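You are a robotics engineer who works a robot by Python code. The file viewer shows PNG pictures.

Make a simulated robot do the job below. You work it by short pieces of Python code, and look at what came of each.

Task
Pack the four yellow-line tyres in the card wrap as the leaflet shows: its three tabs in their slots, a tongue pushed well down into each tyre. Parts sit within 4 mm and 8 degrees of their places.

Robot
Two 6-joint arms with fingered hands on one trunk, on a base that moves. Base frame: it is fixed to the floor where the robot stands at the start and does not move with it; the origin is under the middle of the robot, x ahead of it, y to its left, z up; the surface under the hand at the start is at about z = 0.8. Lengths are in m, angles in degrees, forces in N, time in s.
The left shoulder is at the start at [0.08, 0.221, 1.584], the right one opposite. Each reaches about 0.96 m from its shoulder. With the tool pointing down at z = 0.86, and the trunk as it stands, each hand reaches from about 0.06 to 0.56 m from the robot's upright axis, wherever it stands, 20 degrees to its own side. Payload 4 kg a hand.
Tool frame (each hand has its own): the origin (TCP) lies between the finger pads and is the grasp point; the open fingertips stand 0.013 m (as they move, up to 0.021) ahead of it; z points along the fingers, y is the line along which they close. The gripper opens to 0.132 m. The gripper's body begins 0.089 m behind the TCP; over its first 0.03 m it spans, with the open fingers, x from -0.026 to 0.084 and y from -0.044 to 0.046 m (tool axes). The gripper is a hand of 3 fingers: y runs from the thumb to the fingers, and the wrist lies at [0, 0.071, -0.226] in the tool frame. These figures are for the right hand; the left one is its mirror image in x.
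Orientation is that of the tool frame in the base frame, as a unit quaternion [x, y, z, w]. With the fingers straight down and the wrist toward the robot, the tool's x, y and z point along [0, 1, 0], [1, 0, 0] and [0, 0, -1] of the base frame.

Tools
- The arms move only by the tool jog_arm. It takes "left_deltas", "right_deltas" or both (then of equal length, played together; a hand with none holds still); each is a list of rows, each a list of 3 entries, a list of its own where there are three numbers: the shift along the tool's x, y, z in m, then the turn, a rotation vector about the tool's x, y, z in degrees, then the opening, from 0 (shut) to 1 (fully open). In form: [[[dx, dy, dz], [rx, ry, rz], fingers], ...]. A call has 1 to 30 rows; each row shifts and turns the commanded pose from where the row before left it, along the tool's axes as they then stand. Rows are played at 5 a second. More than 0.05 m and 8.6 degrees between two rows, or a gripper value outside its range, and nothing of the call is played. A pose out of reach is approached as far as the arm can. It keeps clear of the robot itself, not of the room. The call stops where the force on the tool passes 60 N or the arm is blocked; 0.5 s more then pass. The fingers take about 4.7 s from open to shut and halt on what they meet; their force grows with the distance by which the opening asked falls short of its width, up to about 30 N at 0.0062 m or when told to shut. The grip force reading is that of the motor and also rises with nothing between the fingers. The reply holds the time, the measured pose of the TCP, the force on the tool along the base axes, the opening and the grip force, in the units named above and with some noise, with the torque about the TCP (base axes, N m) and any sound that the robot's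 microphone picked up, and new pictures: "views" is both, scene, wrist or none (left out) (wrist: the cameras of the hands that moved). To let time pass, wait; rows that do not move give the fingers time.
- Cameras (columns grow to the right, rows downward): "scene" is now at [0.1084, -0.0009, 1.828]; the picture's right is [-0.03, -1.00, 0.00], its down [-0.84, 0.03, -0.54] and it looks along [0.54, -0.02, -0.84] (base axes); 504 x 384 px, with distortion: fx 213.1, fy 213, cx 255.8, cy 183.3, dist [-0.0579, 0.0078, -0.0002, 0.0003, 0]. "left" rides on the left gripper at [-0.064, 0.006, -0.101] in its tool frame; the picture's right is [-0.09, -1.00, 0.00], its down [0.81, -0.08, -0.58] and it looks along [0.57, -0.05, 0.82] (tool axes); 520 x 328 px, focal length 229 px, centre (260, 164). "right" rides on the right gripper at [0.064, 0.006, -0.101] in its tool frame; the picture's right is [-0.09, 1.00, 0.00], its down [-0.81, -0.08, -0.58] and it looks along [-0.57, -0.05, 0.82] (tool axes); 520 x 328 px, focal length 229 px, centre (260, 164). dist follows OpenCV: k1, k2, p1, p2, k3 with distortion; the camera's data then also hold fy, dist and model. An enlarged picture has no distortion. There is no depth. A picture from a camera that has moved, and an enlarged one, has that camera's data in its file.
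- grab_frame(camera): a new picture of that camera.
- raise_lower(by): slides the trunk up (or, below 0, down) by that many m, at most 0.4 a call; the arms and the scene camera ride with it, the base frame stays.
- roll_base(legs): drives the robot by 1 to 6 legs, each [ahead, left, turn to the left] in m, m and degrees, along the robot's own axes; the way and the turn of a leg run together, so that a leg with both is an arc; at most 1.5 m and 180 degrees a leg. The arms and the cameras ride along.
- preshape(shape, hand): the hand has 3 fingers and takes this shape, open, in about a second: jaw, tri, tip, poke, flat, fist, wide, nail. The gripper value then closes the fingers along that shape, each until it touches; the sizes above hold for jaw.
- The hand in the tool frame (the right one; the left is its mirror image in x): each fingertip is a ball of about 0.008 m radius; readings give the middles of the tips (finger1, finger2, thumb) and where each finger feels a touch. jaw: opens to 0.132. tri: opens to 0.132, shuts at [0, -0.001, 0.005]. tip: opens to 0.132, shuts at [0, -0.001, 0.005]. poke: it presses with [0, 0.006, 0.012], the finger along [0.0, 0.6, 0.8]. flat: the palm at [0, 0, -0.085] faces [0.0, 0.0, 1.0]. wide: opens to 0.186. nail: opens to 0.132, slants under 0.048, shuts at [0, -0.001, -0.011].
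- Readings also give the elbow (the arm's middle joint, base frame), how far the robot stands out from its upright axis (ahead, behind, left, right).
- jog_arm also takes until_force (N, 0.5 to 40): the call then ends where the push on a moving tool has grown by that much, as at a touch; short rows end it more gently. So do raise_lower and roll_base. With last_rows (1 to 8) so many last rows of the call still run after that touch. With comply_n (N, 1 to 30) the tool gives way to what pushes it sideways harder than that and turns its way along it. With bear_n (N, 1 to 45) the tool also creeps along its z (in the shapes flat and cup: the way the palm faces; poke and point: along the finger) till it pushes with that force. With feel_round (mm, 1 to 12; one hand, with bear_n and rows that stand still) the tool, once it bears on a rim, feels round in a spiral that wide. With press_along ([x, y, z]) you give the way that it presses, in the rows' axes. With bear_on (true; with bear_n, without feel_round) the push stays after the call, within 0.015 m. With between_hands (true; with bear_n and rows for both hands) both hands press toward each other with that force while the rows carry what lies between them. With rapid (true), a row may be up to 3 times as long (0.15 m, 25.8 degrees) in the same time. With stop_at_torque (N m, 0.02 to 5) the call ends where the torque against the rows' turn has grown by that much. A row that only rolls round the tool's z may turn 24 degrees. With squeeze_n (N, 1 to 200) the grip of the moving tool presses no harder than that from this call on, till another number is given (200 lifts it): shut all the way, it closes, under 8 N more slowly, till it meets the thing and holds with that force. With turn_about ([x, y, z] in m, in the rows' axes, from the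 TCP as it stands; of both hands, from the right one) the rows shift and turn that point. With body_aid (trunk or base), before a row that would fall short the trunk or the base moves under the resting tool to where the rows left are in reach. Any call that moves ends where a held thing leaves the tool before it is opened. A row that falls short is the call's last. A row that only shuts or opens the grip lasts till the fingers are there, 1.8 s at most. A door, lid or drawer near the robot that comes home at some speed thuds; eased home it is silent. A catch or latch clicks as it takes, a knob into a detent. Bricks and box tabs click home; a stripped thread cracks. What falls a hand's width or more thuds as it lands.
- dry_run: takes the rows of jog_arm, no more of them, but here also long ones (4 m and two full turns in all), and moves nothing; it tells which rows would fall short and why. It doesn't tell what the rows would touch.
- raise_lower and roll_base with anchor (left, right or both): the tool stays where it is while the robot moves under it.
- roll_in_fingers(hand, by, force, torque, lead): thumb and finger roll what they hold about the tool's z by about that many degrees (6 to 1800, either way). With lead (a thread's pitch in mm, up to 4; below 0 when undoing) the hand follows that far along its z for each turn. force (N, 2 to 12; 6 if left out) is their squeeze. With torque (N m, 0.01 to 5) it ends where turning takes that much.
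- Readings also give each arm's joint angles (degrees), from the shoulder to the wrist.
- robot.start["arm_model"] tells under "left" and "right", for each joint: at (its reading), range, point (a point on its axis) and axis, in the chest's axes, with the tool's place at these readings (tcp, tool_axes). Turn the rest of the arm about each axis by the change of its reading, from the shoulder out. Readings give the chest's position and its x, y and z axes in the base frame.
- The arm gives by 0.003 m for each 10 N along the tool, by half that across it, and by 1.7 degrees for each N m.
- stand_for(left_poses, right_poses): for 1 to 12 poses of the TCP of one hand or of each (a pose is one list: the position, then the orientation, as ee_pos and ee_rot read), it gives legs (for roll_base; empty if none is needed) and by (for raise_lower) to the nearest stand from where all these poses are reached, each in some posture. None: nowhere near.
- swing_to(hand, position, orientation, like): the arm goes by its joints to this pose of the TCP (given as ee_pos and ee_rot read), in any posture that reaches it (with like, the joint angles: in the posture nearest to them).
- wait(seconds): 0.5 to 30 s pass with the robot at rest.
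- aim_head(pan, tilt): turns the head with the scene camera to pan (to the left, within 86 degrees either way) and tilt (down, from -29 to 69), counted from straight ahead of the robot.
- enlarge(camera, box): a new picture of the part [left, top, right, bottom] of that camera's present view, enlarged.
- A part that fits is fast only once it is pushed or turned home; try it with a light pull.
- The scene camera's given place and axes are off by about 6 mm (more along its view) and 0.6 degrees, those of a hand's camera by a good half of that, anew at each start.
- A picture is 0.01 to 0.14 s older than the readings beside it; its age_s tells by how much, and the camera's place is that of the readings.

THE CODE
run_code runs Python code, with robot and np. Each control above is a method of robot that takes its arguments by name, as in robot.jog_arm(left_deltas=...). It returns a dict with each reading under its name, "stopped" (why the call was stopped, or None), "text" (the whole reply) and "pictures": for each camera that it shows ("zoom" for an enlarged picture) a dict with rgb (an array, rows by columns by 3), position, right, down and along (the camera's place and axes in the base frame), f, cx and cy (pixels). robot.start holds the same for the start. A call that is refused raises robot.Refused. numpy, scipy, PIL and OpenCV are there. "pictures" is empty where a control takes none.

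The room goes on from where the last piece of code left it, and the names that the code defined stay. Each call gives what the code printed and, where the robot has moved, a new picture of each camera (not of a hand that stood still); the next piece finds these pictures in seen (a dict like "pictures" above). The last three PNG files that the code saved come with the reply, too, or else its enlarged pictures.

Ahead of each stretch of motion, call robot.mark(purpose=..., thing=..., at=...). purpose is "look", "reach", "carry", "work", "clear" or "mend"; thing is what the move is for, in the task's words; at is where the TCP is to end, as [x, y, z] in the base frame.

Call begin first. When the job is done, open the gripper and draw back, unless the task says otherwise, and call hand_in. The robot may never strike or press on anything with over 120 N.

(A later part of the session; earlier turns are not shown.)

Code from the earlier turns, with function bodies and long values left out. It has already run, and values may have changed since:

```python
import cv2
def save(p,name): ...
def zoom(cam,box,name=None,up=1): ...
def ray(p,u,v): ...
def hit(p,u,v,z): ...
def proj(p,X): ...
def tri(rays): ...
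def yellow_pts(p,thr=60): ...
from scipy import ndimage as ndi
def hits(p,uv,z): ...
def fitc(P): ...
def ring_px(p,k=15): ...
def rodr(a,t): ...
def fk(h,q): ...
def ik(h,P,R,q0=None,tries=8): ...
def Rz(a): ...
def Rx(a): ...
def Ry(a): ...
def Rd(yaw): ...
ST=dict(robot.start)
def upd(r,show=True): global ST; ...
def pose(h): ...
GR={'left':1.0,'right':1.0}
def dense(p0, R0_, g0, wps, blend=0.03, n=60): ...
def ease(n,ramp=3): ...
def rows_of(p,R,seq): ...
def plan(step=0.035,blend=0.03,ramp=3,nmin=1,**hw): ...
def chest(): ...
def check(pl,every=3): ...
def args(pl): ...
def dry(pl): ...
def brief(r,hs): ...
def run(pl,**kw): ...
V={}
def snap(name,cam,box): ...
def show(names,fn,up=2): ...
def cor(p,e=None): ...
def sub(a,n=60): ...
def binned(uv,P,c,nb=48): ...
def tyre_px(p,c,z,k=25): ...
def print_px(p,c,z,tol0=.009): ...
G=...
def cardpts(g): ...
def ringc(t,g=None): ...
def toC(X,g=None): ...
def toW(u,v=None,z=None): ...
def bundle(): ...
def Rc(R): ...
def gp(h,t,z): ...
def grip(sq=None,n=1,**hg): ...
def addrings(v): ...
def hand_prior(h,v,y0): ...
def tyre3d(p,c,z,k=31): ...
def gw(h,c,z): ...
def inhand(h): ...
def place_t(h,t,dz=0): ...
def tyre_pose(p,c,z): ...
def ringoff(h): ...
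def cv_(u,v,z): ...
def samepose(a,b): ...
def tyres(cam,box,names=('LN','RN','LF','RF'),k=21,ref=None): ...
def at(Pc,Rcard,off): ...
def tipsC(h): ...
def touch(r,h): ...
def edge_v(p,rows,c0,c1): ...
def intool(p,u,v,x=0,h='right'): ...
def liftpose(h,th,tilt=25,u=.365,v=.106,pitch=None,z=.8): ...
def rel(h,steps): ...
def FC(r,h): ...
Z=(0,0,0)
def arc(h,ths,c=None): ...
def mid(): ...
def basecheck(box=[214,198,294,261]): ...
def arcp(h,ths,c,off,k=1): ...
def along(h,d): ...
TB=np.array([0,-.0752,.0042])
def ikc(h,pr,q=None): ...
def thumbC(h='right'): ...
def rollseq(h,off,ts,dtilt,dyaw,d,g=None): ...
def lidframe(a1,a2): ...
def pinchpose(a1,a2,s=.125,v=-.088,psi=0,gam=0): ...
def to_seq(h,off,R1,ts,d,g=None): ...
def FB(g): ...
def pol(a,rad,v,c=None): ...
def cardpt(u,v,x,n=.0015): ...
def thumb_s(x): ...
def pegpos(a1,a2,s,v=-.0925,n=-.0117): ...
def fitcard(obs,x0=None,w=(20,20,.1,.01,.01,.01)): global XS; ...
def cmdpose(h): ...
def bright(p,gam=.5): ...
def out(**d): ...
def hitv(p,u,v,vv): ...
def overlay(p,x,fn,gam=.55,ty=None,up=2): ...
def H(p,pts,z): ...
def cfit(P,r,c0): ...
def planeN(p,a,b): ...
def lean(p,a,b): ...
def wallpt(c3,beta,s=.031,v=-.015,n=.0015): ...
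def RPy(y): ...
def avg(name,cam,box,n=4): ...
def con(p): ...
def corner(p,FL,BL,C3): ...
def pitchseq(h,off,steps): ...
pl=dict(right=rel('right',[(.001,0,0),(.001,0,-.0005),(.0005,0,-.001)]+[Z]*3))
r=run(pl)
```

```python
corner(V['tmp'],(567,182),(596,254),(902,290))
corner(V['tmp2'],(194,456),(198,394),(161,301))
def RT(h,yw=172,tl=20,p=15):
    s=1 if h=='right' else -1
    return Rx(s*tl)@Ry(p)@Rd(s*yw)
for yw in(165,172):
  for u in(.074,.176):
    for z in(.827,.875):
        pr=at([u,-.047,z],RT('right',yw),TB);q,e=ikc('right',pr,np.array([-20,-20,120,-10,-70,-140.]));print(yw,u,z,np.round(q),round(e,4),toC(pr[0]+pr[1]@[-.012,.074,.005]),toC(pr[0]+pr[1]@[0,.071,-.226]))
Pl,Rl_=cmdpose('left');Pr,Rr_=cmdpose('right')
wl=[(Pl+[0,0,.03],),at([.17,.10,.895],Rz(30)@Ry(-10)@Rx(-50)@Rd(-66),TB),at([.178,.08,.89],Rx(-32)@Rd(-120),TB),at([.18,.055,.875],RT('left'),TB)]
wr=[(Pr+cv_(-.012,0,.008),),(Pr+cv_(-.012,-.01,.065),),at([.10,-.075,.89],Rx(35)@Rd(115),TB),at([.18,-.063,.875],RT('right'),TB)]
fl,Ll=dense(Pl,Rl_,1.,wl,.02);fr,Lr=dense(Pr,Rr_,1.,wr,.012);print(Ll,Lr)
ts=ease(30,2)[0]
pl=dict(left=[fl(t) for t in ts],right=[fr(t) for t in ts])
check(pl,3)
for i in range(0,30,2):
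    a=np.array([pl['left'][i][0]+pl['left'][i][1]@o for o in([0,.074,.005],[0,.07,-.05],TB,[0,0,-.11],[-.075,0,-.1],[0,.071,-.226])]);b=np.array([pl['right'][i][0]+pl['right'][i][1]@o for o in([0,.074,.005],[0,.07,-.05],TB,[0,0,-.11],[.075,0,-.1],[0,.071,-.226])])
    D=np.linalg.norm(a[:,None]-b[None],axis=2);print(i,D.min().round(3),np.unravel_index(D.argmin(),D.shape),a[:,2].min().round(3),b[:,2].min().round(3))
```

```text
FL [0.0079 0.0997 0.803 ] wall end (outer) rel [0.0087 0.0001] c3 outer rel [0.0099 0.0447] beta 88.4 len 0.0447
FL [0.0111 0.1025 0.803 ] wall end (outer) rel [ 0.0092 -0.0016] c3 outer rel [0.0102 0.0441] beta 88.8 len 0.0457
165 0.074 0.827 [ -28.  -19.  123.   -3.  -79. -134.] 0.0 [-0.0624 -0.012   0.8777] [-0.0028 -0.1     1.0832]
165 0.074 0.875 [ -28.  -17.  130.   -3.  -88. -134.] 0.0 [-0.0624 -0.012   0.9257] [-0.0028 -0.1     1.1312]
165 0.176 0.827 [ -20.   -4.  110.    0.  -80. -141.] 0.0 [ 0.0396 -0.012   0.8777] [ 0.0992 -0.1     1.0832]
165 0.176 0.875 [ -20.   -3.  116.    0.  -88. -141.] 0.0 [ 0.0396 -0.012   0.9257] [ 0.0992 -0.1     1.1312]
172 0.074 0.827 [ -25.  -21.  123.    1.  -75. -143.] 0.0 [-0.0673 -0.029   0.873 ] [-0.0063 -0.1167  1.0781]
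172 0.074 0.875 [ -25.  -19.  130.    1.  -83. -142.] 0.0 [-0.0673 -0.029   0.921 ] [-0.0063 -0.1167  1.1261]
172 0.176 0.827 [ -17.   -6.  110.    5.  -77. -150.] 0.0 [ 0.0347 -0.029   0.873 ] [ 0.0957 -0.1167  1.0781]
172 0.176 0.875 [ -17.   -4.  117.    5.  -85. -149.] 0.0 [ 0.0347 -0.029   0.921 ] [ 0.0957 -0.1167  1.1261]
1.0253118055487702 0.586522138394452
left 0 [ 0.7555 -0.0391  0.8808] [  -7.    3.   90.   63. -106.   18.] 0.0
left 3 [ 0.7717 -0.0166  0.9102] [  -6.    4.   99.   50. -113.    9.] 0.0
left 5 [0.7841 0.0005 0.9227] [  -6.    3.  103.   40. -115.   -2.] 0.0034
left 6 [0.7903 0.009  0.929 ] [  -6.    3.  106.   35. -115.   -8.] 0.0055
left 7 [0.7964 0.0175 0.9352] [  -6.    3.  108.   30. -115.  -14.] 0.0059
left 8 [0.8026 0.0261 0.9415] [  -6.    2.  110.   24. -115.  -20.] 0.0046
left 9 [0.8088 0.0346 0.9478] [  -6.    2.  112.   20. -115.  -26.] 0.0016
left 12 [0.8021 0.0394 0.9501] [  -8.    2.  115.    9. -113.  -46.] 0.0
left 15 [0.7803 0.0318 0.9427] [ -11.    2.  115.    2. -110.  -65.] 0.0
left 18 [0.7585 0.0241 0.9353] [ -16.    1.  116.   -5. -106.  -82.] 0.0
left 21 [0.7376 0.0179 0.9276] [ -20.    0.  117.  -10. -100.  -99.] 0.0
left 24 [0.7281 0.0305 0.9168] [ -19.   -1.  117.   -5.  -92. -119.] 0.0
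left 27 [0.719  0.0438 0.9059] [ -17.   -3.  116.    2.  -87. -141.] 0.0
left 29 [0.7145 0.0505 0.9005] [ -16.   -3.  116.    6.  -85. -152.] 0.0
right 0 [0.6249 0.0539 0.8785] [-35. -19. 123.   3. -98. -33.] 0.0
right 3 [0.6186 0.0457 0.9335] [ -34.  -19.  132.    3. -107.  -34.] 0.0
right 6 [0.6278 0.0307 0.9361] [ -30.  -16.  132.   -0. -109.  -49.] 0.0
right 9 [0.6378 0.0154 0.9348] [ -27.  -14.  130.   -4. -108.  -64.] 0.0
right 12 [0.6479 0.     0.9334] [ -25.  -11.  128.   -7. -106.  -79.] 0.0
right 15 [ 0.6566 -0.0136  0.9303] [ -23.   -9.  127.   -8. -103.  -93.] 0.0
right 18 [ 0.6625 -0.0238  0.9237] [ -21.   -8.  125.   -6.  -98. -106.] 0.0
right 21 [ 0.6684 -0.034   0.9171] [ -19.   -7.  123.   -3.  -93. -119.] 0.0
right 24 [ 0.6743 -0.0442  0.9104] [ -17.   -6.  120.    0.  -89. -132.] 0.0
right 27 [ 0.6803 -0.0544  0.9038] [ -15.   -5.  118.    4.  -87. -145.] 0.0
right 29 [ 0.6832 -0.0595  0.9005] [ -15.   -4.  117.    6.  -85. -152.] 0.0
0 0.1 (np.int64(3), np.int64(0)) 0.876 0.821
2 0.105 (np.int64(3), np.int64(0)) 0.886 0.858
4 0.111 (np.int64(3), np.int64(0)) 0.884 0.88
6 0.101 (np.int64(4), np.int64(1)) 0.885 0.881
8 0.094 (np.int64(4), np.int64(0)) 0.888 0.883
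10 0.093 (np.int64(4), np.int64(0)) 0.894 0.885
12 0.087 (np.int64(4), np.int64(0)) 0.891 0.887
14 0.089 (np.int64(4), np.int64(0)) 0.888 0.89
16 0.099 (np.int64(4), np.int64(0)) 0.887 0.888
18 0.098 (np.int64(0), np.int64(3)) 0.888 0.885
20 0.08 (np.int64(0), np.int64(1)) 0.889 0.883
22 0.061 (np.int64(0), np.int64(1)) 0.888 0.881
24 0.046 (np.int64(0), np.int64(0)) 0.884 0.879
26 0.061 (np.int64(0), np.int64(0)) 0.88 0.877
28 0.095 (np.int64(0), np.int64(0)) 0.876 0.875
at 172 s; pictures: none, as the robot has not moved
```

```python
wl=[(Pl+[0,0,.028],),at([.17,.11,.885],Rz(34)@Ry(-13)@Rx(-50)@Rd(-68),TB),at([.178,.12,.885],Rx(-32)@Rd(-125),TB),at([.183,.058,.872],RT('left'),TB)]
wr=[(Pr+cv_(-.012,0,.008),),(Pr+cv_(-.012,-.01,.065),),at([.10,-.085,.89],Rx(35)@Rd(115),TB),at([.183,-.066,.872],RT('right'),TB)]
fl,Ll=dense(Pl,Rl_,1.,wl,.02);fr,Lr=dense(Pr,Rr_,1.,wr,.012)
tr=np.r_[ease(19,2)[0],np.ones(11)];tl_=np.r_[0,ease(29,2)[0]]
pl=dict(left=[(*fl(t)[:2],.7 if i<3 else 1.) for i,t in enumerate(tl_)],right=[fr(t) for t in tr])
dm=[]
for i in range(30):
    a=np.array([pl['left'][i][0]+pl['left'][i][1]@o for o in([0,.074,.005],[0,.07,-.05],TB,[0,0,-.11],[-.075,0,-.1],[0,.071,-.226])]);b=np.array([pl['right'][i][0]+pl['right'][i][1]@o for o in([0,.074,.005],[0,.07,-.05],TB,[0,0,-.11],[.075,0,-.1],[0,.071,-.226])])
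    dm.append(np.linalg.norm(a[:,None]-b[None],axis=2).min())
print(np.round(dm,3))
A=dict(left_deltas=rows_of(Pl,Rl_,pl['left']),right_deltas=rows_of(Pr,Rr_,pl['right']))
print(max(np.linalg.norm(x[1]) for x in A['left_deltas']+A['right_deltas']))
d=robot.dry_run(**A);print(d['text'])
if 'every row' in d['text'] and min(dm)>.075:
    robot.mark(purpose='reach',thing='the two far tongues',at=pl['right'][-1][0].tolist())
    r=upd(robot.jog_arm(**A));GR.update(left=1.,right=1.);brief(r,['left','right']);print(thumbC('left'),thumbC())
    avg('tmp3','scene',[206,180,302,265]);show(['tmp3'],'c.png')
    avg('tmp','left',[60,0,500,278]);show([bright(V['tmp'],.6)],'a.png')
    avg('tmp2','right',[20,0,460,278]);show([bright(V['tmp2'],.6)],'b.png')
```

```text
[0.101 0.104 0.103 0.091 0.089 0.096 0.097 0.094 0.096 0.1   0.108 0.118 0.128 0.139 0.153 0.145 0.132 0.123 0.118 0.118 0.109 0.103 0.098 0.094 0.092 0.093
 0.096 0.101 0.107 0.111]
7.4255809004258895
every row is in reach
left fingertips at the last pose, as now bent (base frame): [[0.669, 0.075, 0.903], [0.664, 0.053, 0.911], [0.768, 0.04, 0.872]]
right fingertips at the last pose, as now bent (base frame): [[0.613, -0.049, 0.912], [0.621, -0.027, 0.92], [0.753, -0.083, 0.876]]
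left pos [0.7185 0.0541 0.8952] F [-0.2, -0.2, 0.7] T [-0.01, -0.02, 0.0] gap 0.1312 gf 0.1 q [-15.9, -2.9, 0.0, 115.1, 6.7, -86.3, -151.8]
right pos [ 0.6851 -0.0626  0.9009] F [-0.1, -0.3, 0.3] T [-0.03, 0.01, 0.0] gap 0.1315 gf 0.1 q [-14.0, -5.2, 0.0, 118.3, 6.6, -84.7, -152.8]
  > left joints allow a turn about the tool's z of: [20.0, -50.0]
  > right joints allow a turn about the tool's z of: [50.0, -10.0]
[0.182  0.0596 0.8673] [ 0.1829 -0.0652  0.8761]
at 179 s; pictures: scene, right, left, c.png, a.png, b.png
```

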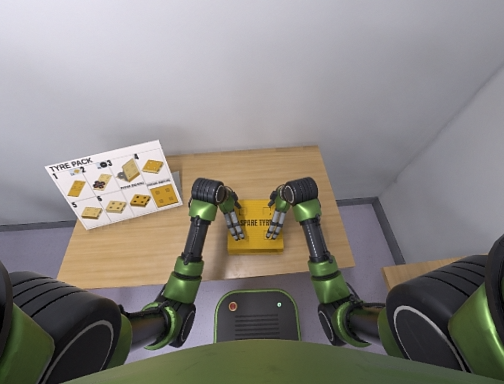

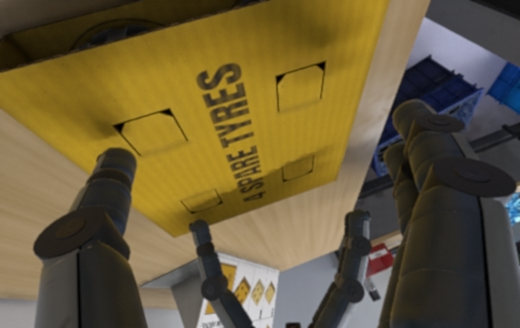

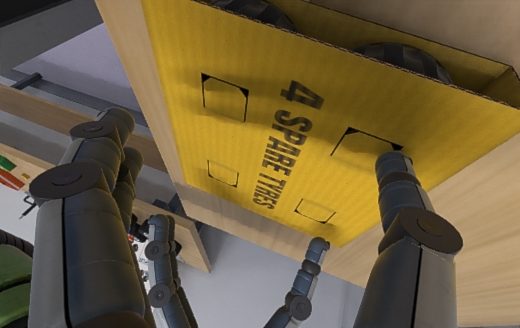

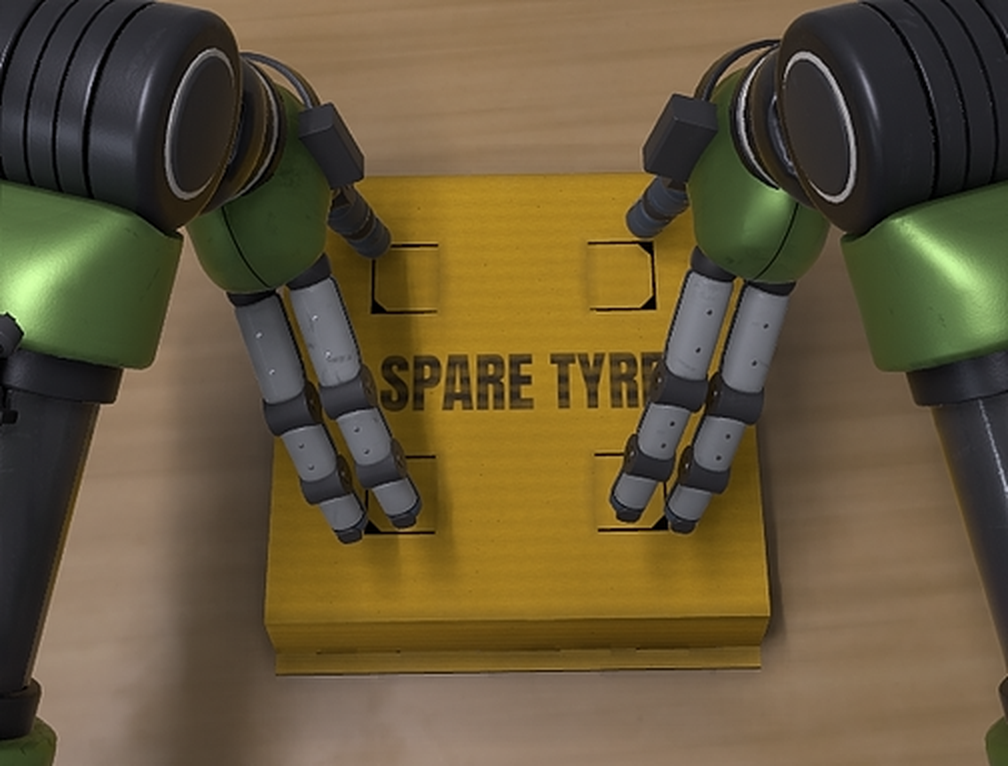

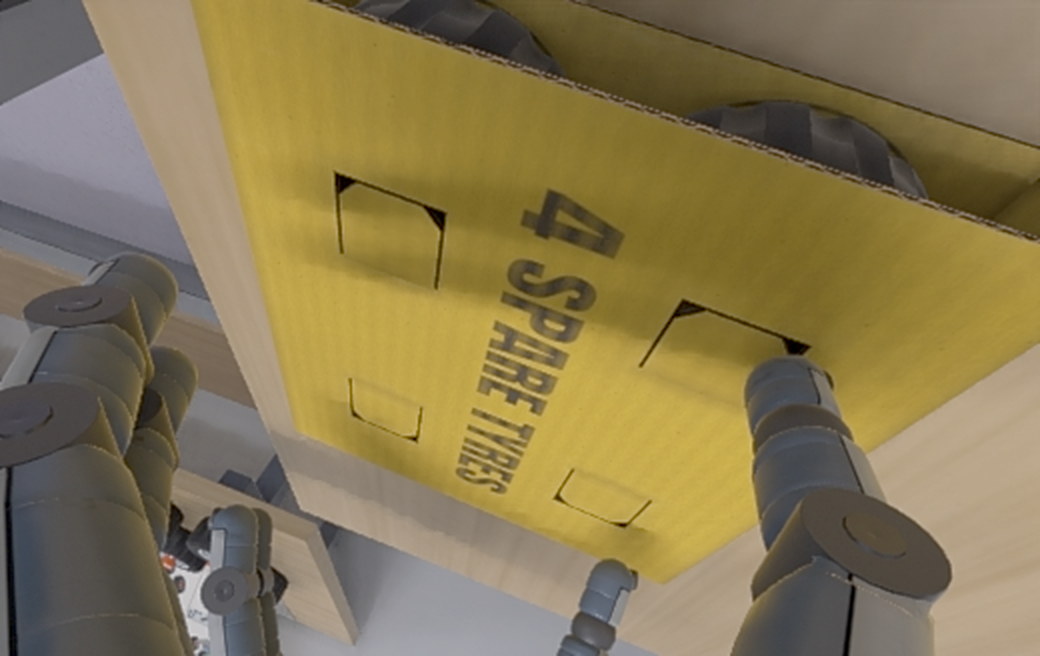

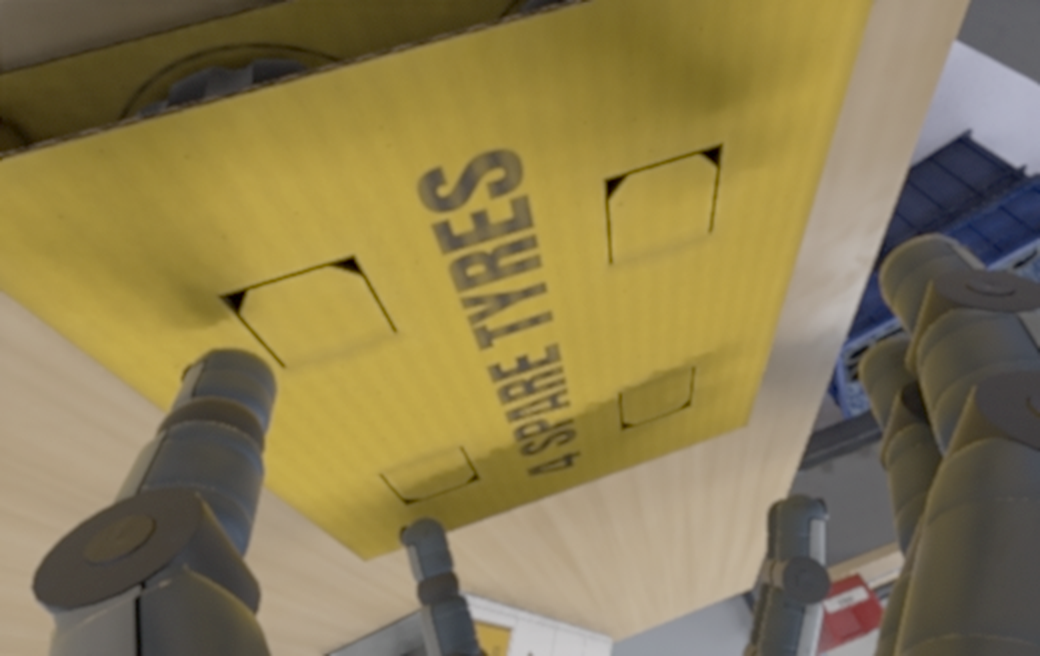

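```python
avg('sLF','left',[330,10,520,125],6);show([bright(V['sLF'],.45)],'a.png')
avg('sRF','right',[0,0,190,90],6);show([bright(V['sRF'],.42)],'b.png')
avg('sLN','left',[185,0,335,60],6);avg('sRN','right',[170,0,320,60],6)
im=np.vstack([bright(V['sLN'],.45)[:230],bright(V['sRN'],.42)[:230]]);show([im],'c.png')
```

```text
at 179 s; pictures: a.png, b.png, c.png
```

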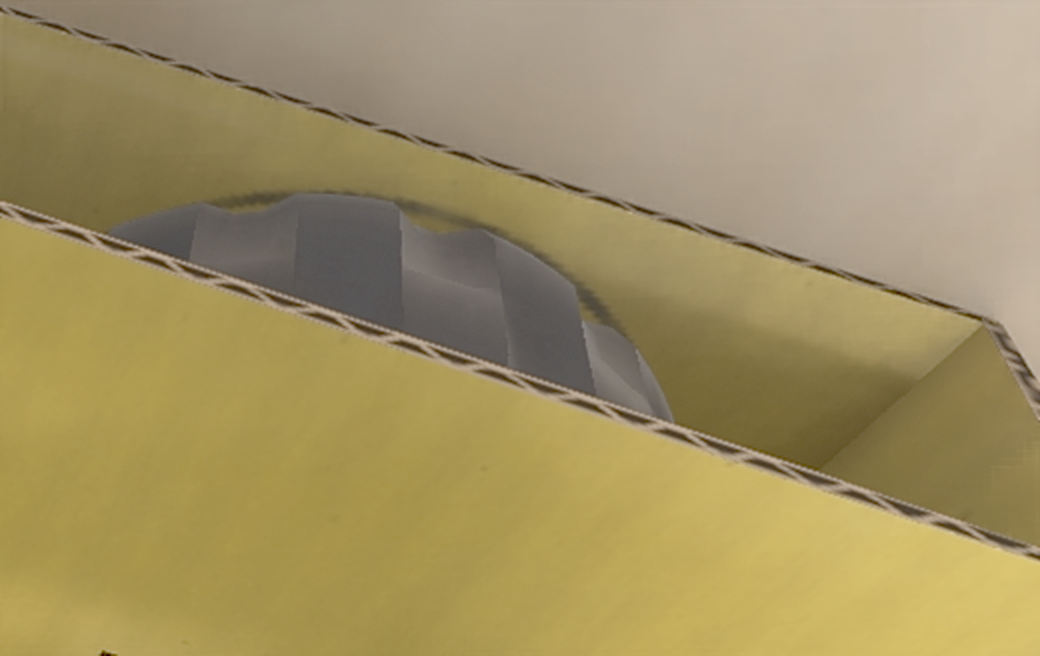

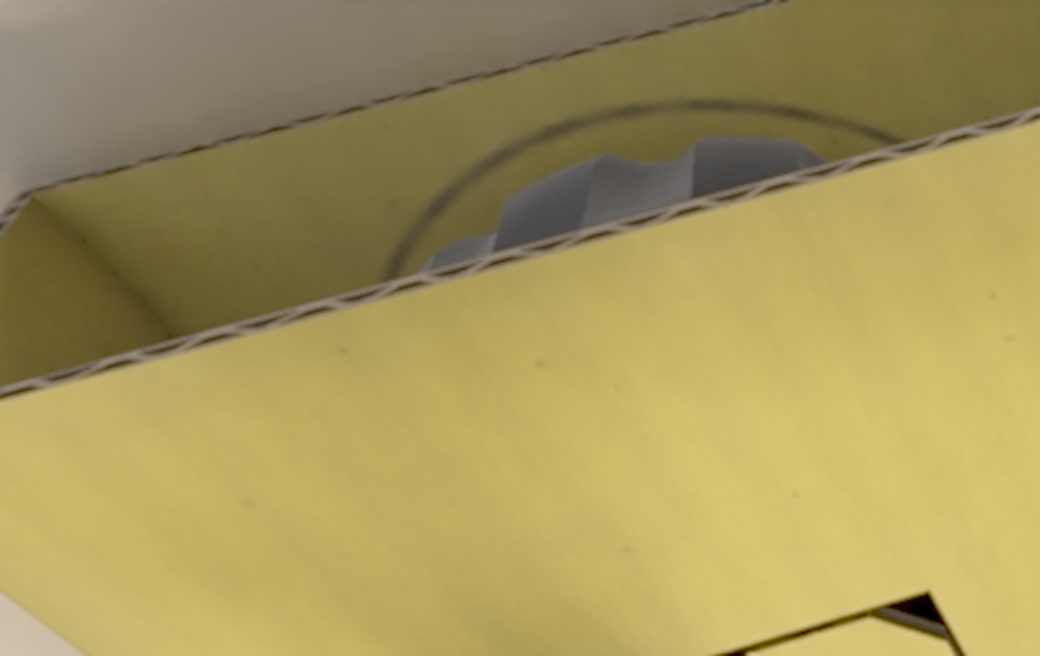

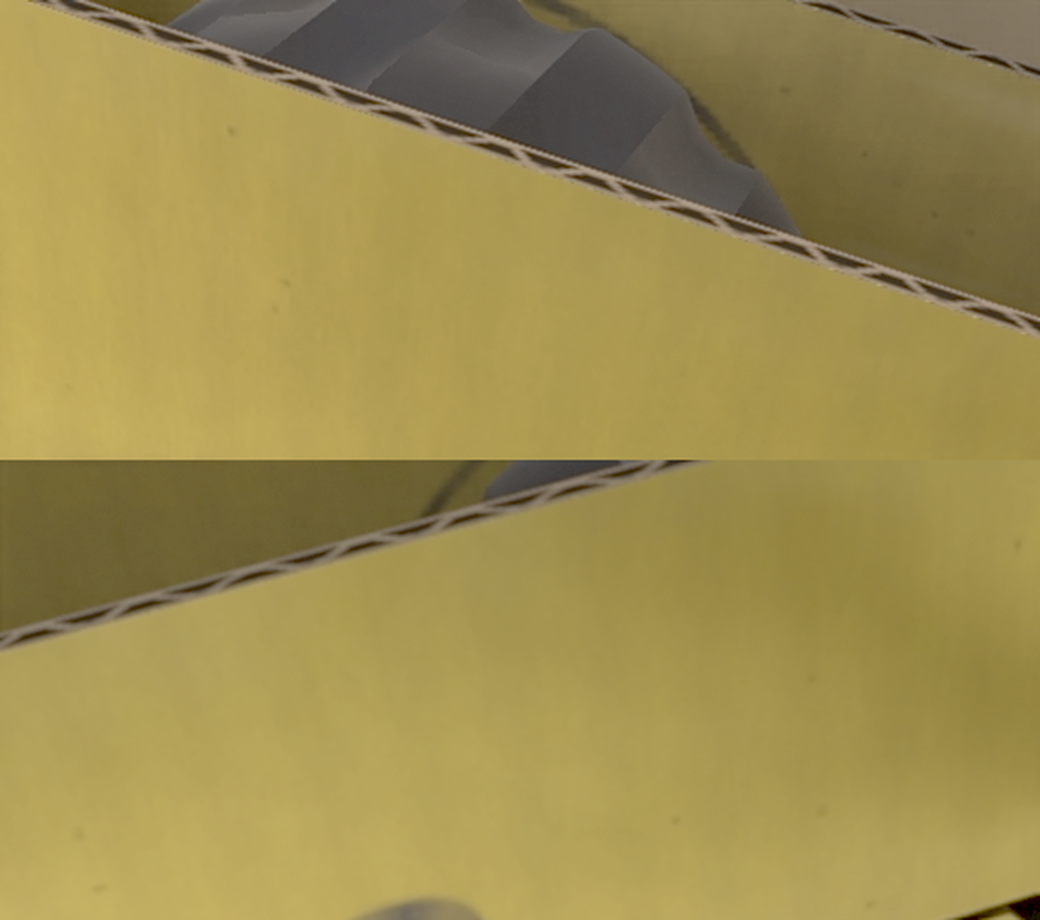

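```python
def sil(p,c,z0):
    a=np.asarray(p['rgb']).astype(float);m=ndi.gaussian_filter(a[...,0]-a[...,2],.7)<9;m=ndi.binary_fill_holes(ndi.binary_closing(m,iterations=2))
    lab,_=ndi.label(m);u=proj(cor(p),np.r_[c,z0+.02])[0].astype(int);m=lab==lab[u[1],u[0]]
    cs=max(cv2.findContours(m.astype(np.uint8),cv2.RETR_EXTERNAL,cv2.CHAIN_APPROX_NONE)[0],key=len);return cv2.convexHull(cs)[:,0]+.5
dat=[]
for v,t in[('s0RN','RN'),('s0RF','RF'),('s0LF','LF'),('s0LN','LN'),('s1RN','RN'),('l3LF','LF'),('r3RF','RF'),('l2LF','LF'),('l1RF','RF')]:
    p=V[v];c=tyre_px(p,[G['x'+t],G['y'+t]],.8425,31)[1];uv=sil(p,c,.8);q=cor(p);P=hits(q,uv,.8)[:,:2]-c;o=q['position']
    rr=np.linalg.norm(P,axis=1);tn=((o[:2]-c-P)*P).sum(1)/rr/(o[2]-.8);s=tn>.02
    if s.sum(): dat+=list(zip(tn[s],rr[s]));print(v,s.sum(),np.polyfit(tn[s],rr[s],1) if s.sum()>3 else '',tn[s].mean().round(2),rr[s].mean().round(4))
dat=np.array(dat);cf=np.polyfit(dat[:,0],dat[:,1],1);print(cf)
def toff(p,t,ring,ty,hs=None,rs=None):
    hs=-cf[0] if hs is None else hs;rs=cf[1] if rs is None else rs
    c0=ringc(t)+[.010,-.004];c,e=cfit(H(p,ring,.803),G['rr'],c0);T=H(p,ty,.803+hs);c2,e2=cfit(T,rs,c)
    d=T-c;print(t,'ring',c,'off',(c2-c)*1000,'res',round(e*1000,2),round(e2*1000,2),'radial',[(int(np.degrees(np.arctan2(x[1],x[0]))),round((np.linalg.norm(x)-rs)*1000,1)) for x in d])
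toff(V['sLF'],'LF',[(225,203),(270,195),(420,208),(470,224),(600,307),(615,325)],[(112,232),(200,203),(298,195),(398,205),(492,233),(574,284),(638,348),(675,420)])
toff(V['sRF'],'RF',[(390,275),(435,208),(510,150),(620,112),(720,104),(810,115),(893,140)],[(420,268),(505,200),(600,156),(697,141),(800,144)])
toff(V['sLN'],'LN',[(545,6),(600,28),(710,117),(745,155)],[(588,31),(683,88),(757,168),(800,230),(168,22)])
o=[(430,515-460),(470,466-460)];c=ringc('RN')+cfit(H(V['sRF'],[(390,275),(435,208),(510,150),(620,112),(720,104),(810,115),(893,140)],.803),G['rr'],ringc('RF')+[.01,-.004])[0]-ringc('RF')
for P in(H(V['sRN'],o,.803),H(V['sRN'],[(480,502-460),(510,462-460)],.803-cf[0])): print([(int(np.degrees(np.arctan2(x[1],x[0]))),round(np.linalg.norm(x),4)) for x in P-c])
```

```text
s0RN 20 [-0.0047  0.0487] 0.4 0.0468
s0RF 2  0.25 0.0022
s0LF 2  0.46 0.003
s0LN 19 [-0.0045  0.0485] 0.38 0.0469
s1RN 20 [-0.0067  0.0492] 0.27 0.0474
l3LF 15 [-0.0262  0.0331] 0.22 0.0275
r3RF 15 [-0.0264  0.0334] 0.2 0.028
l2LF 13 [-0.0082  0.0497] 0.12 0.0487
[0.0031 0.0392]
LF ring [0.1721 0.0435] off [1.5624 9.7701] res 0.21 3.7 radial [(133, np.float64(8.4)), (121, np.float64(8.4)), (108, np.float64(7.9)), (95, np.float64(7.7)), (82, np.float64(7.9)), (68, np.float64(8.3)), (54, np.float64(9.5)), (41, np.float64(10.9))]
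RF ring [ 0.1691 -0.0571] off [ 2.437  -5.4624] res 0.04 1.14 radial [(-55, np.float64(7.0)), (-72, np.float64(5.2)), (-87, np.float64(4.7)), (-101, np.float64(4.4)), (-114, np.float64(4.7))]
LN ring [0.0706 0.0442] off [-3.4851 11.835 ] res 0.22 3.38 radial [(80, np.float64(7.3)), (67, np.float64(7.9)), (55, np.float64(7.9)), (46, np.float64(8.2)), (136, np.float64(12.7))]
[(-53, np.float64(0.0471)), (-59, np.float64(0.0471))]
[(-58, np.float64(0.043)), (-63, np.float64(0.0435))]
at 179 s; pictures: none, as the robot has not moved
```

```python
cf=[-.0063,.0493]
toff(V['sLF'],'LF',[(225,203),(270,195),(420,208),(470,224),(600,307),(615,325)],[(112,232),(200,203),(298,195),(398,205),(492,233),(574,284),(638,348)])
toff(V['sRF'],'RF',[(390,275),(435,208),(510,150),(620,112),(720,104),(810,115),(893,140)],[(440,250),(505,200),(600,156),(697,141),(800,144)])
toff(V['sLN'],'LN',[(545,6),(600,28),(710,117),(745,155)],[(588,31),(683,88),(757,168),(800,230)])
for P in(H(V['sRN'],o,.803),H(V['sRN'],[(480,502-460),(510,462-460)],.803-cf[0])): print([(int(np.degrees(np.arctan2(x[1],x[0]))),round(np.linalg.norm(x),4)) for x in P-c])
print(toC(cor(V['sLF'])['position']),toC(cor(V['sRF'])['position']))
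print('L edge',H(V['sLF'],[(0,16),(985,323)],.803),'R edge',H(V['sRF'],[(35,197),(790,3)],.803))
avg('hR','right',[100,95,200,165],6);avg('hR2','right',[255,50,345,120],6)
show([bright(V['hR'],.42)],'a.png');show([bright(V['hR2'],.42)],'b.png')
```

```text
LF ring [0.1721 0.0435] off [-1.6341  1.1764] res 0.21 0.29 radial [(130, np.float64(1.9)), (120, np.float64(2.1)), (109, np.float64(1.6)), (97, np.float64(1.2)), (86, np.float64(0.9)), (73, np.float64(0.4)), (61, np.float64(0.5))]
RF ring [ 0.1691 -0.0571] off [-1.0659  2.4882] res 0.04 0.13 radial [(-65, np.float64(-2.6)), (-77, np.float64(-2.8)), (-91, np.float64(-2.4)), (-102, np.float64(-2.3)), (-115, np.float64(-1.8))]
LN ring [0.0706 0.0442] off [2.0588 0.9186] res 0.22 0.29 radial [(78, np.float64(1.1)), (67, np.float64(1.9)), (56, np.float64(1.9)), (48, np.float64(1.9))]
[(-53, np.float64(0.0471)), (-59, np.float64(0.0471))]
[(-58, np.float64(0.0469)), (-63, np.float64(0.0473))]
[0.1266 0.1514 0.9698] [ 0.1227 -0.1546  0.9704]
L edge [[0.1177 0.0977]
 [0.2251 0.0966]] R edge [[ 0.2203 -0.1113]
 [ 0.1444 -0.1104]]
at 179 s; pictures: a.png, b.png
```

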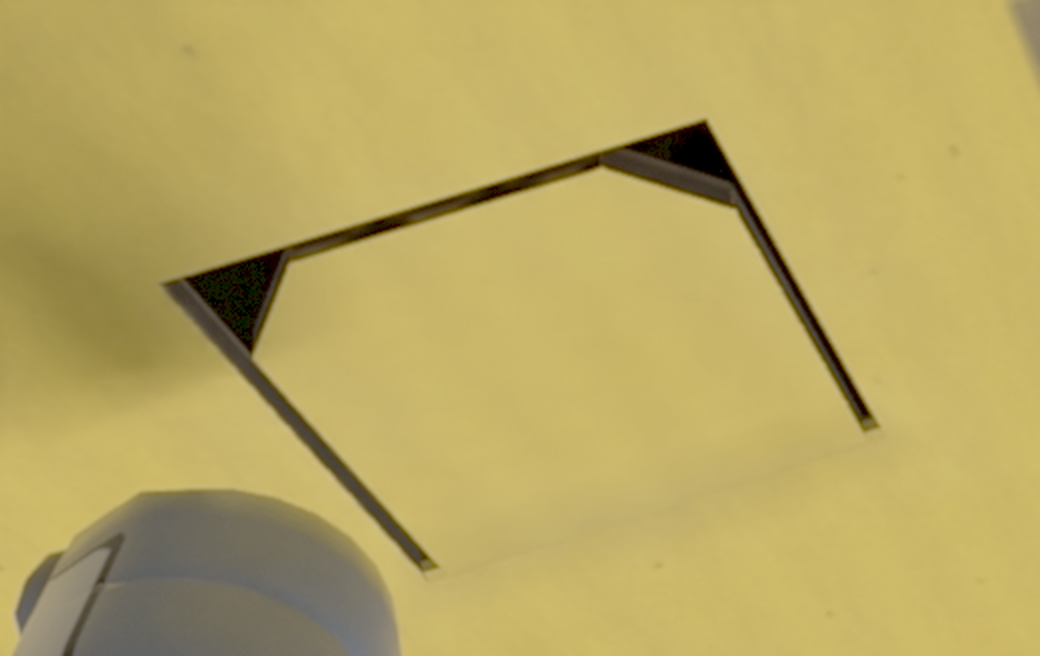

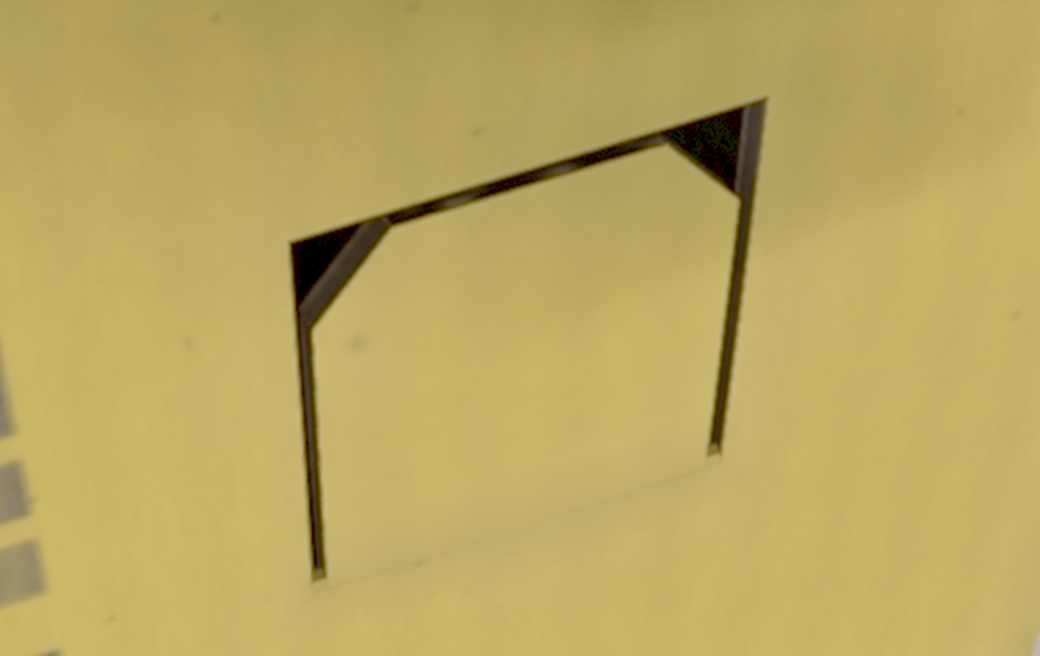

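```python
print(TB, thumbC('left'), thumbC('right'))
a=robot.grab_frame(camera='left'); b=robot.grab_frame(camera='right'); c=robot.grab_frame(camera='scene')
V['l0']=a['pictures']['left'];V['r0']=b['pictures']['right'];V['s0']=c['pictures']['scene']
show(['l0'],'a.png');show(['r0'],'b.png');show(['s0'],'c.png')
```

```text
[ 0.     -0.0752  0.0042] [0.182  0.0596 0.8673] [ 0.1829 -0.0652  0.8761]
at 179 s; pictures: a.png, b.png, c.png
```

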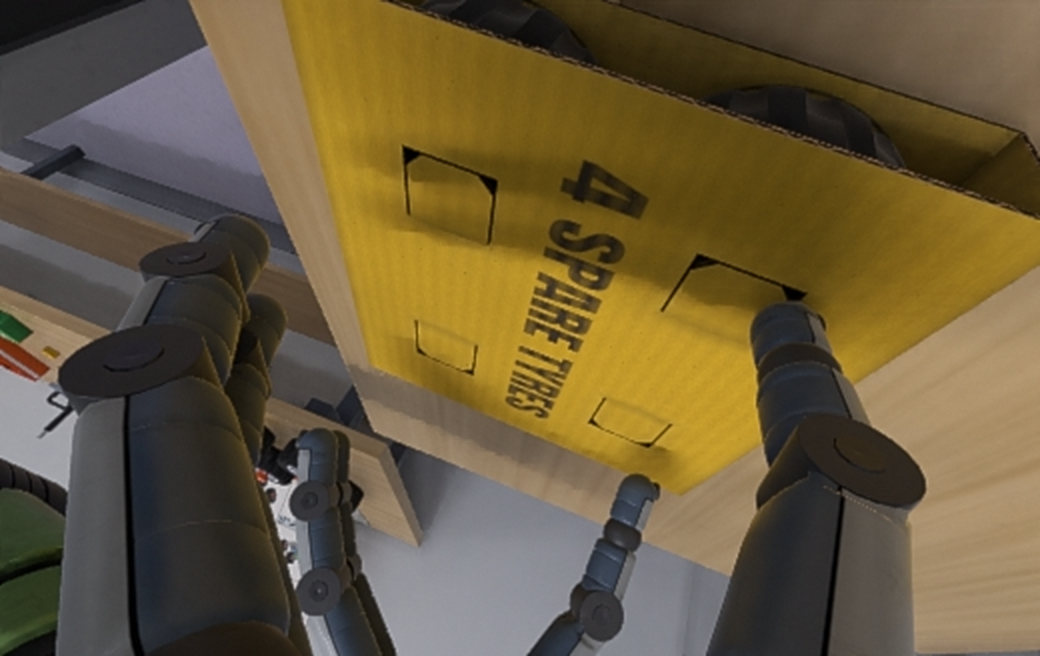

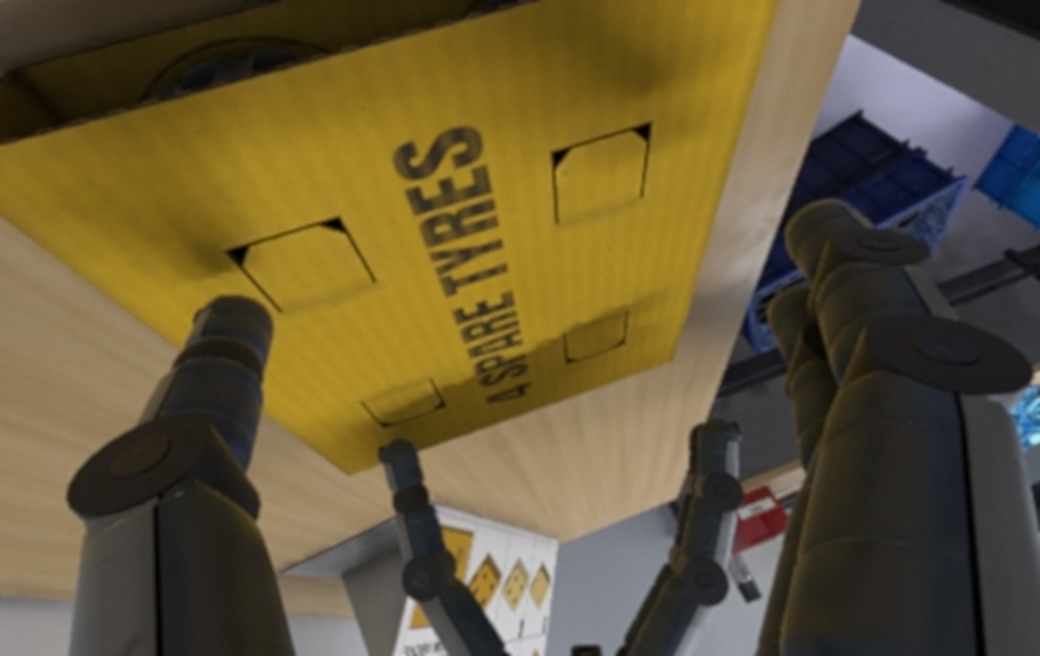

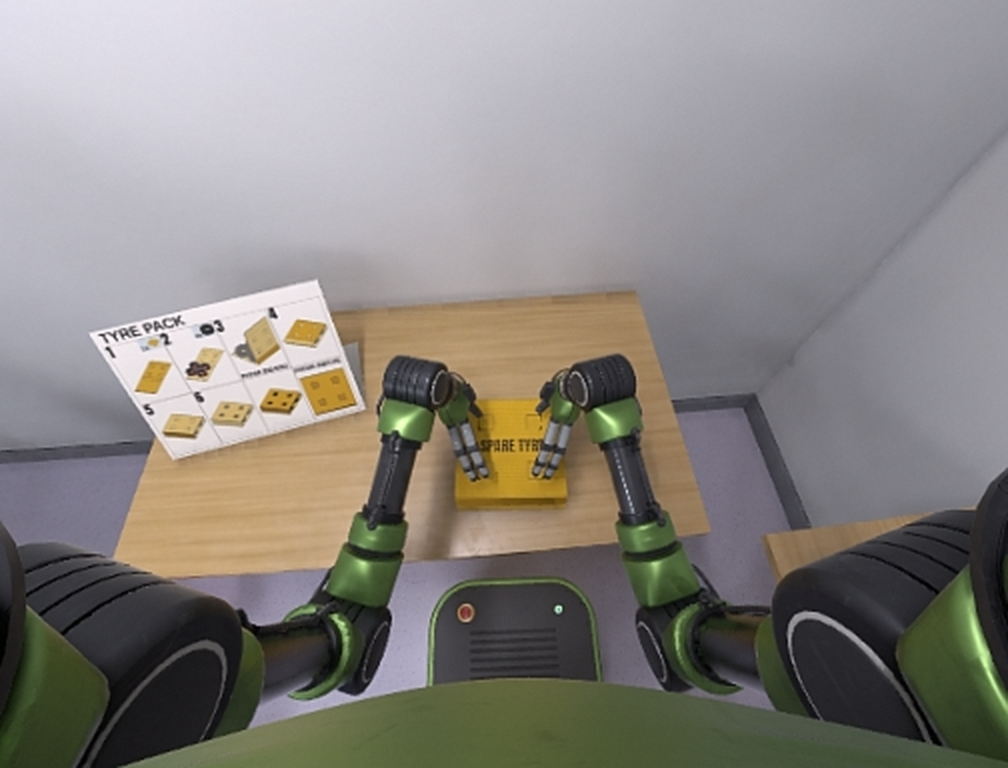

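```python
np.set_printoptions(precision=4,suppress=True)
print('scene far R',H(V['tmp3'],[(654,241),(657,309),(588,243),(591,310)],.848))
print('scene far L',H(V['tmp3'],[(371,313),(439,244),(437,312)],.848))
print('scene near',H(V['tmp3'],[(437,456),(435,532),(594,454),(598,530)],.848))
for z in (.846,.848,.850):
  print(z)
  print('R far',H(V['hR'],[(162,284),(707,120),(880,427),(425,572)],z).ravel())
  print('R near',H(V['hR2'],[(289,242),(768,97),(722,455),(313,582)],z).ravel())
  print('L far',H(V['tmp'],[(682,299),(810,346),(639,366)],z).ravel())
  print('L near',H(V['tmp'],[(335,172),(446,212),(437,288),(342,253)],z).ravel())
  print('L0 far',H(V['l0'],[(696,254),(808,294),(661,311)],z).ravel() if 'cam' in V['l0'] else None)
for h in ('left','right'):
    P,R=pose(h);print(h,toC(P),(Rz(G['hd']).T@R),tipsC(h))
print(ST['text'])
```

```text
scene far R [[ 0.1887 -0.0717]
 [ 0.1544 -0.071 ]
 [ 0.1885 -0.0408]
 [ 0.1547 -0.0407]]
scene far L [[0.156  0.06  ]
 [0.1899 0.0288]
 [0.1556 0.0298]]
scene near [[ 0.0874  0.0299]
 [ 0.0537  0.0308]
 [ 0.0865 -0.039 ]
 [ 0.0527 -0.0391]]
0.846
R far [ 0.1879 -0.0683  0.1523 -0.0679  0.1527 -0.0374  0.188  -0.0378]
R near [ 0.0836 -0.0672  0.048  -0.0668  0.0485 -0.036   0.0839 -0.0367]
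L far [0.1553 0.0534 0.191  0.0528 0.155  0.023 ]
L near [0.0499 0.055  0.0851 0.0547 0.0849 0.0246 0.05   0.0246]
L0 far None
0.848
R far [ 0.1868 -0.0697  0.1519 -0.0693  0.1522 -0.0393  0.1869 -0.0396]
R near [ 0.0842 -0.0686  0.0492 -0.0682  0.0497 -0.0379  0.0846 -0.0386]
L far [0.1549 0.055  0.1899 0.0544 0.1546 0.0251]
L near [0.0512 0.0566 0.0858 0.0563 0.0855 0.0266 0.0513 0.0267]
L0 far None
0.85
R far [ 0.1858 -0.0711  0.1514 -0.0707  0.1517 -0.0412  0.1859 -0.0415]
R near [ 0.0848 -0.07    0.0504 -0.0696  0.0509 -0.0398  0.0852 -0.0405]
L far [0.1544 0.0566 0.1889 0.056  0.1541 0.0272]
L near [0.0524 0.0582 0.0865 0.0578 0.0862 0.0287 0.0525 0.0287]
L0 far None
left [0.112  0.0577 0.8952] [[ 0.1455 -0.9462 -0.2889]
 [-0.9424 -0.0438 -0.3315]
 [ 0.301   0.3205 -0.8981]] [[0.0383 0.0648 0.9107]
 [0.0423 0.0422 0.9178]
 [0.1816 0.0602 0.8672]]
right [ 0.1118 -0.0636  0.9009] [[-0.1287 -0.9594 -0.2509]
 [-0.9417  0.039   0.3341]
 [-0.3107  0.2793 -0.9085]] [[ 0.0381 -0.0699  0.9132]
 [ 0.0399 -0.0491  0.9213]
 [ 0.184  -0.0643  0.8757]]
time_s: 179.5
left_ee_pos: [0.7185, 0.0541, 0.8952]
left_ee_rot: [-0.625, 0.747, 0.027, -0.224]
left_contact_force: [-0.2, -0.2, 0.7]
left_ft_torque: [-0.01, -0.02, 0.0]
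left_finger_gap: 0.1312
left_gripper_force: 0.1
left_shape: nail
left_fingertips: [[-0.0127, 0.0744, 0.005], [0.0113, 0.0739, 0.005], [-0.0006, -0.0749, 0.0042]]
left_joint angles: [-15.9, -2.9, 0.0, 115.1, 6.7, -86.3, -151.8]
left_elbow: [0.4491, 0.294, 1.0236]
right_ee_pos: [0.6851, -0.0626, 0.9009]
right_ee_rot: [-0.554, 0.805, 0.208, 0.05]
right_contact_force: [-0.1, -0.3, 0.3]
right_ft_torque: [-0.03, 0.01, 0.0]
right_finger_gap: 0.1315
right_gripper_force: 0.1
right_shape: jaw
right_fingertips: [[0.0115, 0.0739, 0.0052], [-0.0108, 0.0753, 0.0044], [-0.0008, -0.0763, 0.0046]]
right_joint angles: [-14.0, -5.2, 0.0, 118.3, 6.6, -84.7, -152.8]
right_elbow: [0.3256, -0.1252, 1.0288]
left joints allow a turn about the tool's z of: [20.0, -50.0]
right joints allow a turn about the tool's z of: [50.0, -10.0]
trunk travel left (down, up): [-0.656, 0.184]
robot x, y, heading: [0.2999, 0.1116, -15.1]
stands out: [0.505, 0.29, 0.309, 0.308]
chest position: [0.3017, 0.1112, 1.4035]
chest axes: [[0.9655, -0.2605, -0.0016], [0.2605, 0.9655, 0.0], [0.0015, -0.0004, 1.0]]
head pan, tilt: [-1.8, 57.4]
at 179 s; pictures: none, as the robot has not moved
```

```python
def TP(h,u,v,z):
    P,R=at(np.array([u,v,z]),RT(h),TB);return (P,R,1.0)
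pl=plan(step=.008,ramp=2,left=[TP('left',.170,.0445,.860)],right=[TP('right',.168,-.0565,.860)])
print(len(pl['left']));check(pl,10)
robot.mark(purpose='reach',thing='the two far tongues',at=list(map(float,pl['right'][-1][0])))
r=run(pl)
print(thumbC('left'),thumbC('right'),FC(r,'left'),FC(r,'right'))
for n,c in (('l0','left'),('r0','right')):
    V[n]=robot.grab_frame(camera=c)['pictures'][c];V[n]['cam']=c
snap('s1','scene',[215,185,297,260])
show(['l0'],'a.png');show(['r0'],'b.png');show(['s1'],'c.png')
```

```text
4
left 0 [0.7158 0.0523 0.8936] [ -16.   -3.  114.    7.  -86. -152.] 0.0
left 3 [0.702  0.0431 0.8855] [ -19.   -5.  115.    5.  -83. -150.] 0.0
right 0 [ 0.6832 -0.0605  0.8983] [ -14.   -5.  117.    6.  -85. -152.] 0.0
right 3 [ 0.6734 -0.0499  0.8855] [ -16.   -7.  117.    5.  -83. -151.] 0.0
left pos [0.7015 0.0426 0.8857] F [-0.3, 0.1, 1.2] T [0.0, 0.04, -0.03] gap 0.1312 gf 0.0 q [-19.3, -5.5, 0.0, 116.0, 4.7, -82.7, -149.2]
right pos [ 0.6741 -0.0494  0.8849] F [-0.4, 0.5, 0.3] T [-0.01, -0.01, -0.01] gap 0.1315 gf 0.1 q [-16.5, -7.3, 0.0, 117.7, 5.2, -82.5, -150.8]
  > left joints allow a turn about the tool's z of: [20.0, -60.0]
  > right joints allow a turn about the tool's z of: [60.0, -20.0]
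[0.1695 0.044  0.8599] [ 0.1685 -0.0557  0.8595] [-0.3159  0.0141  1.2   ] [-0.5216  0.3714  0.3   ]
at 181 s; pictures: scene, right, left, a.png, b.png, c.png
```

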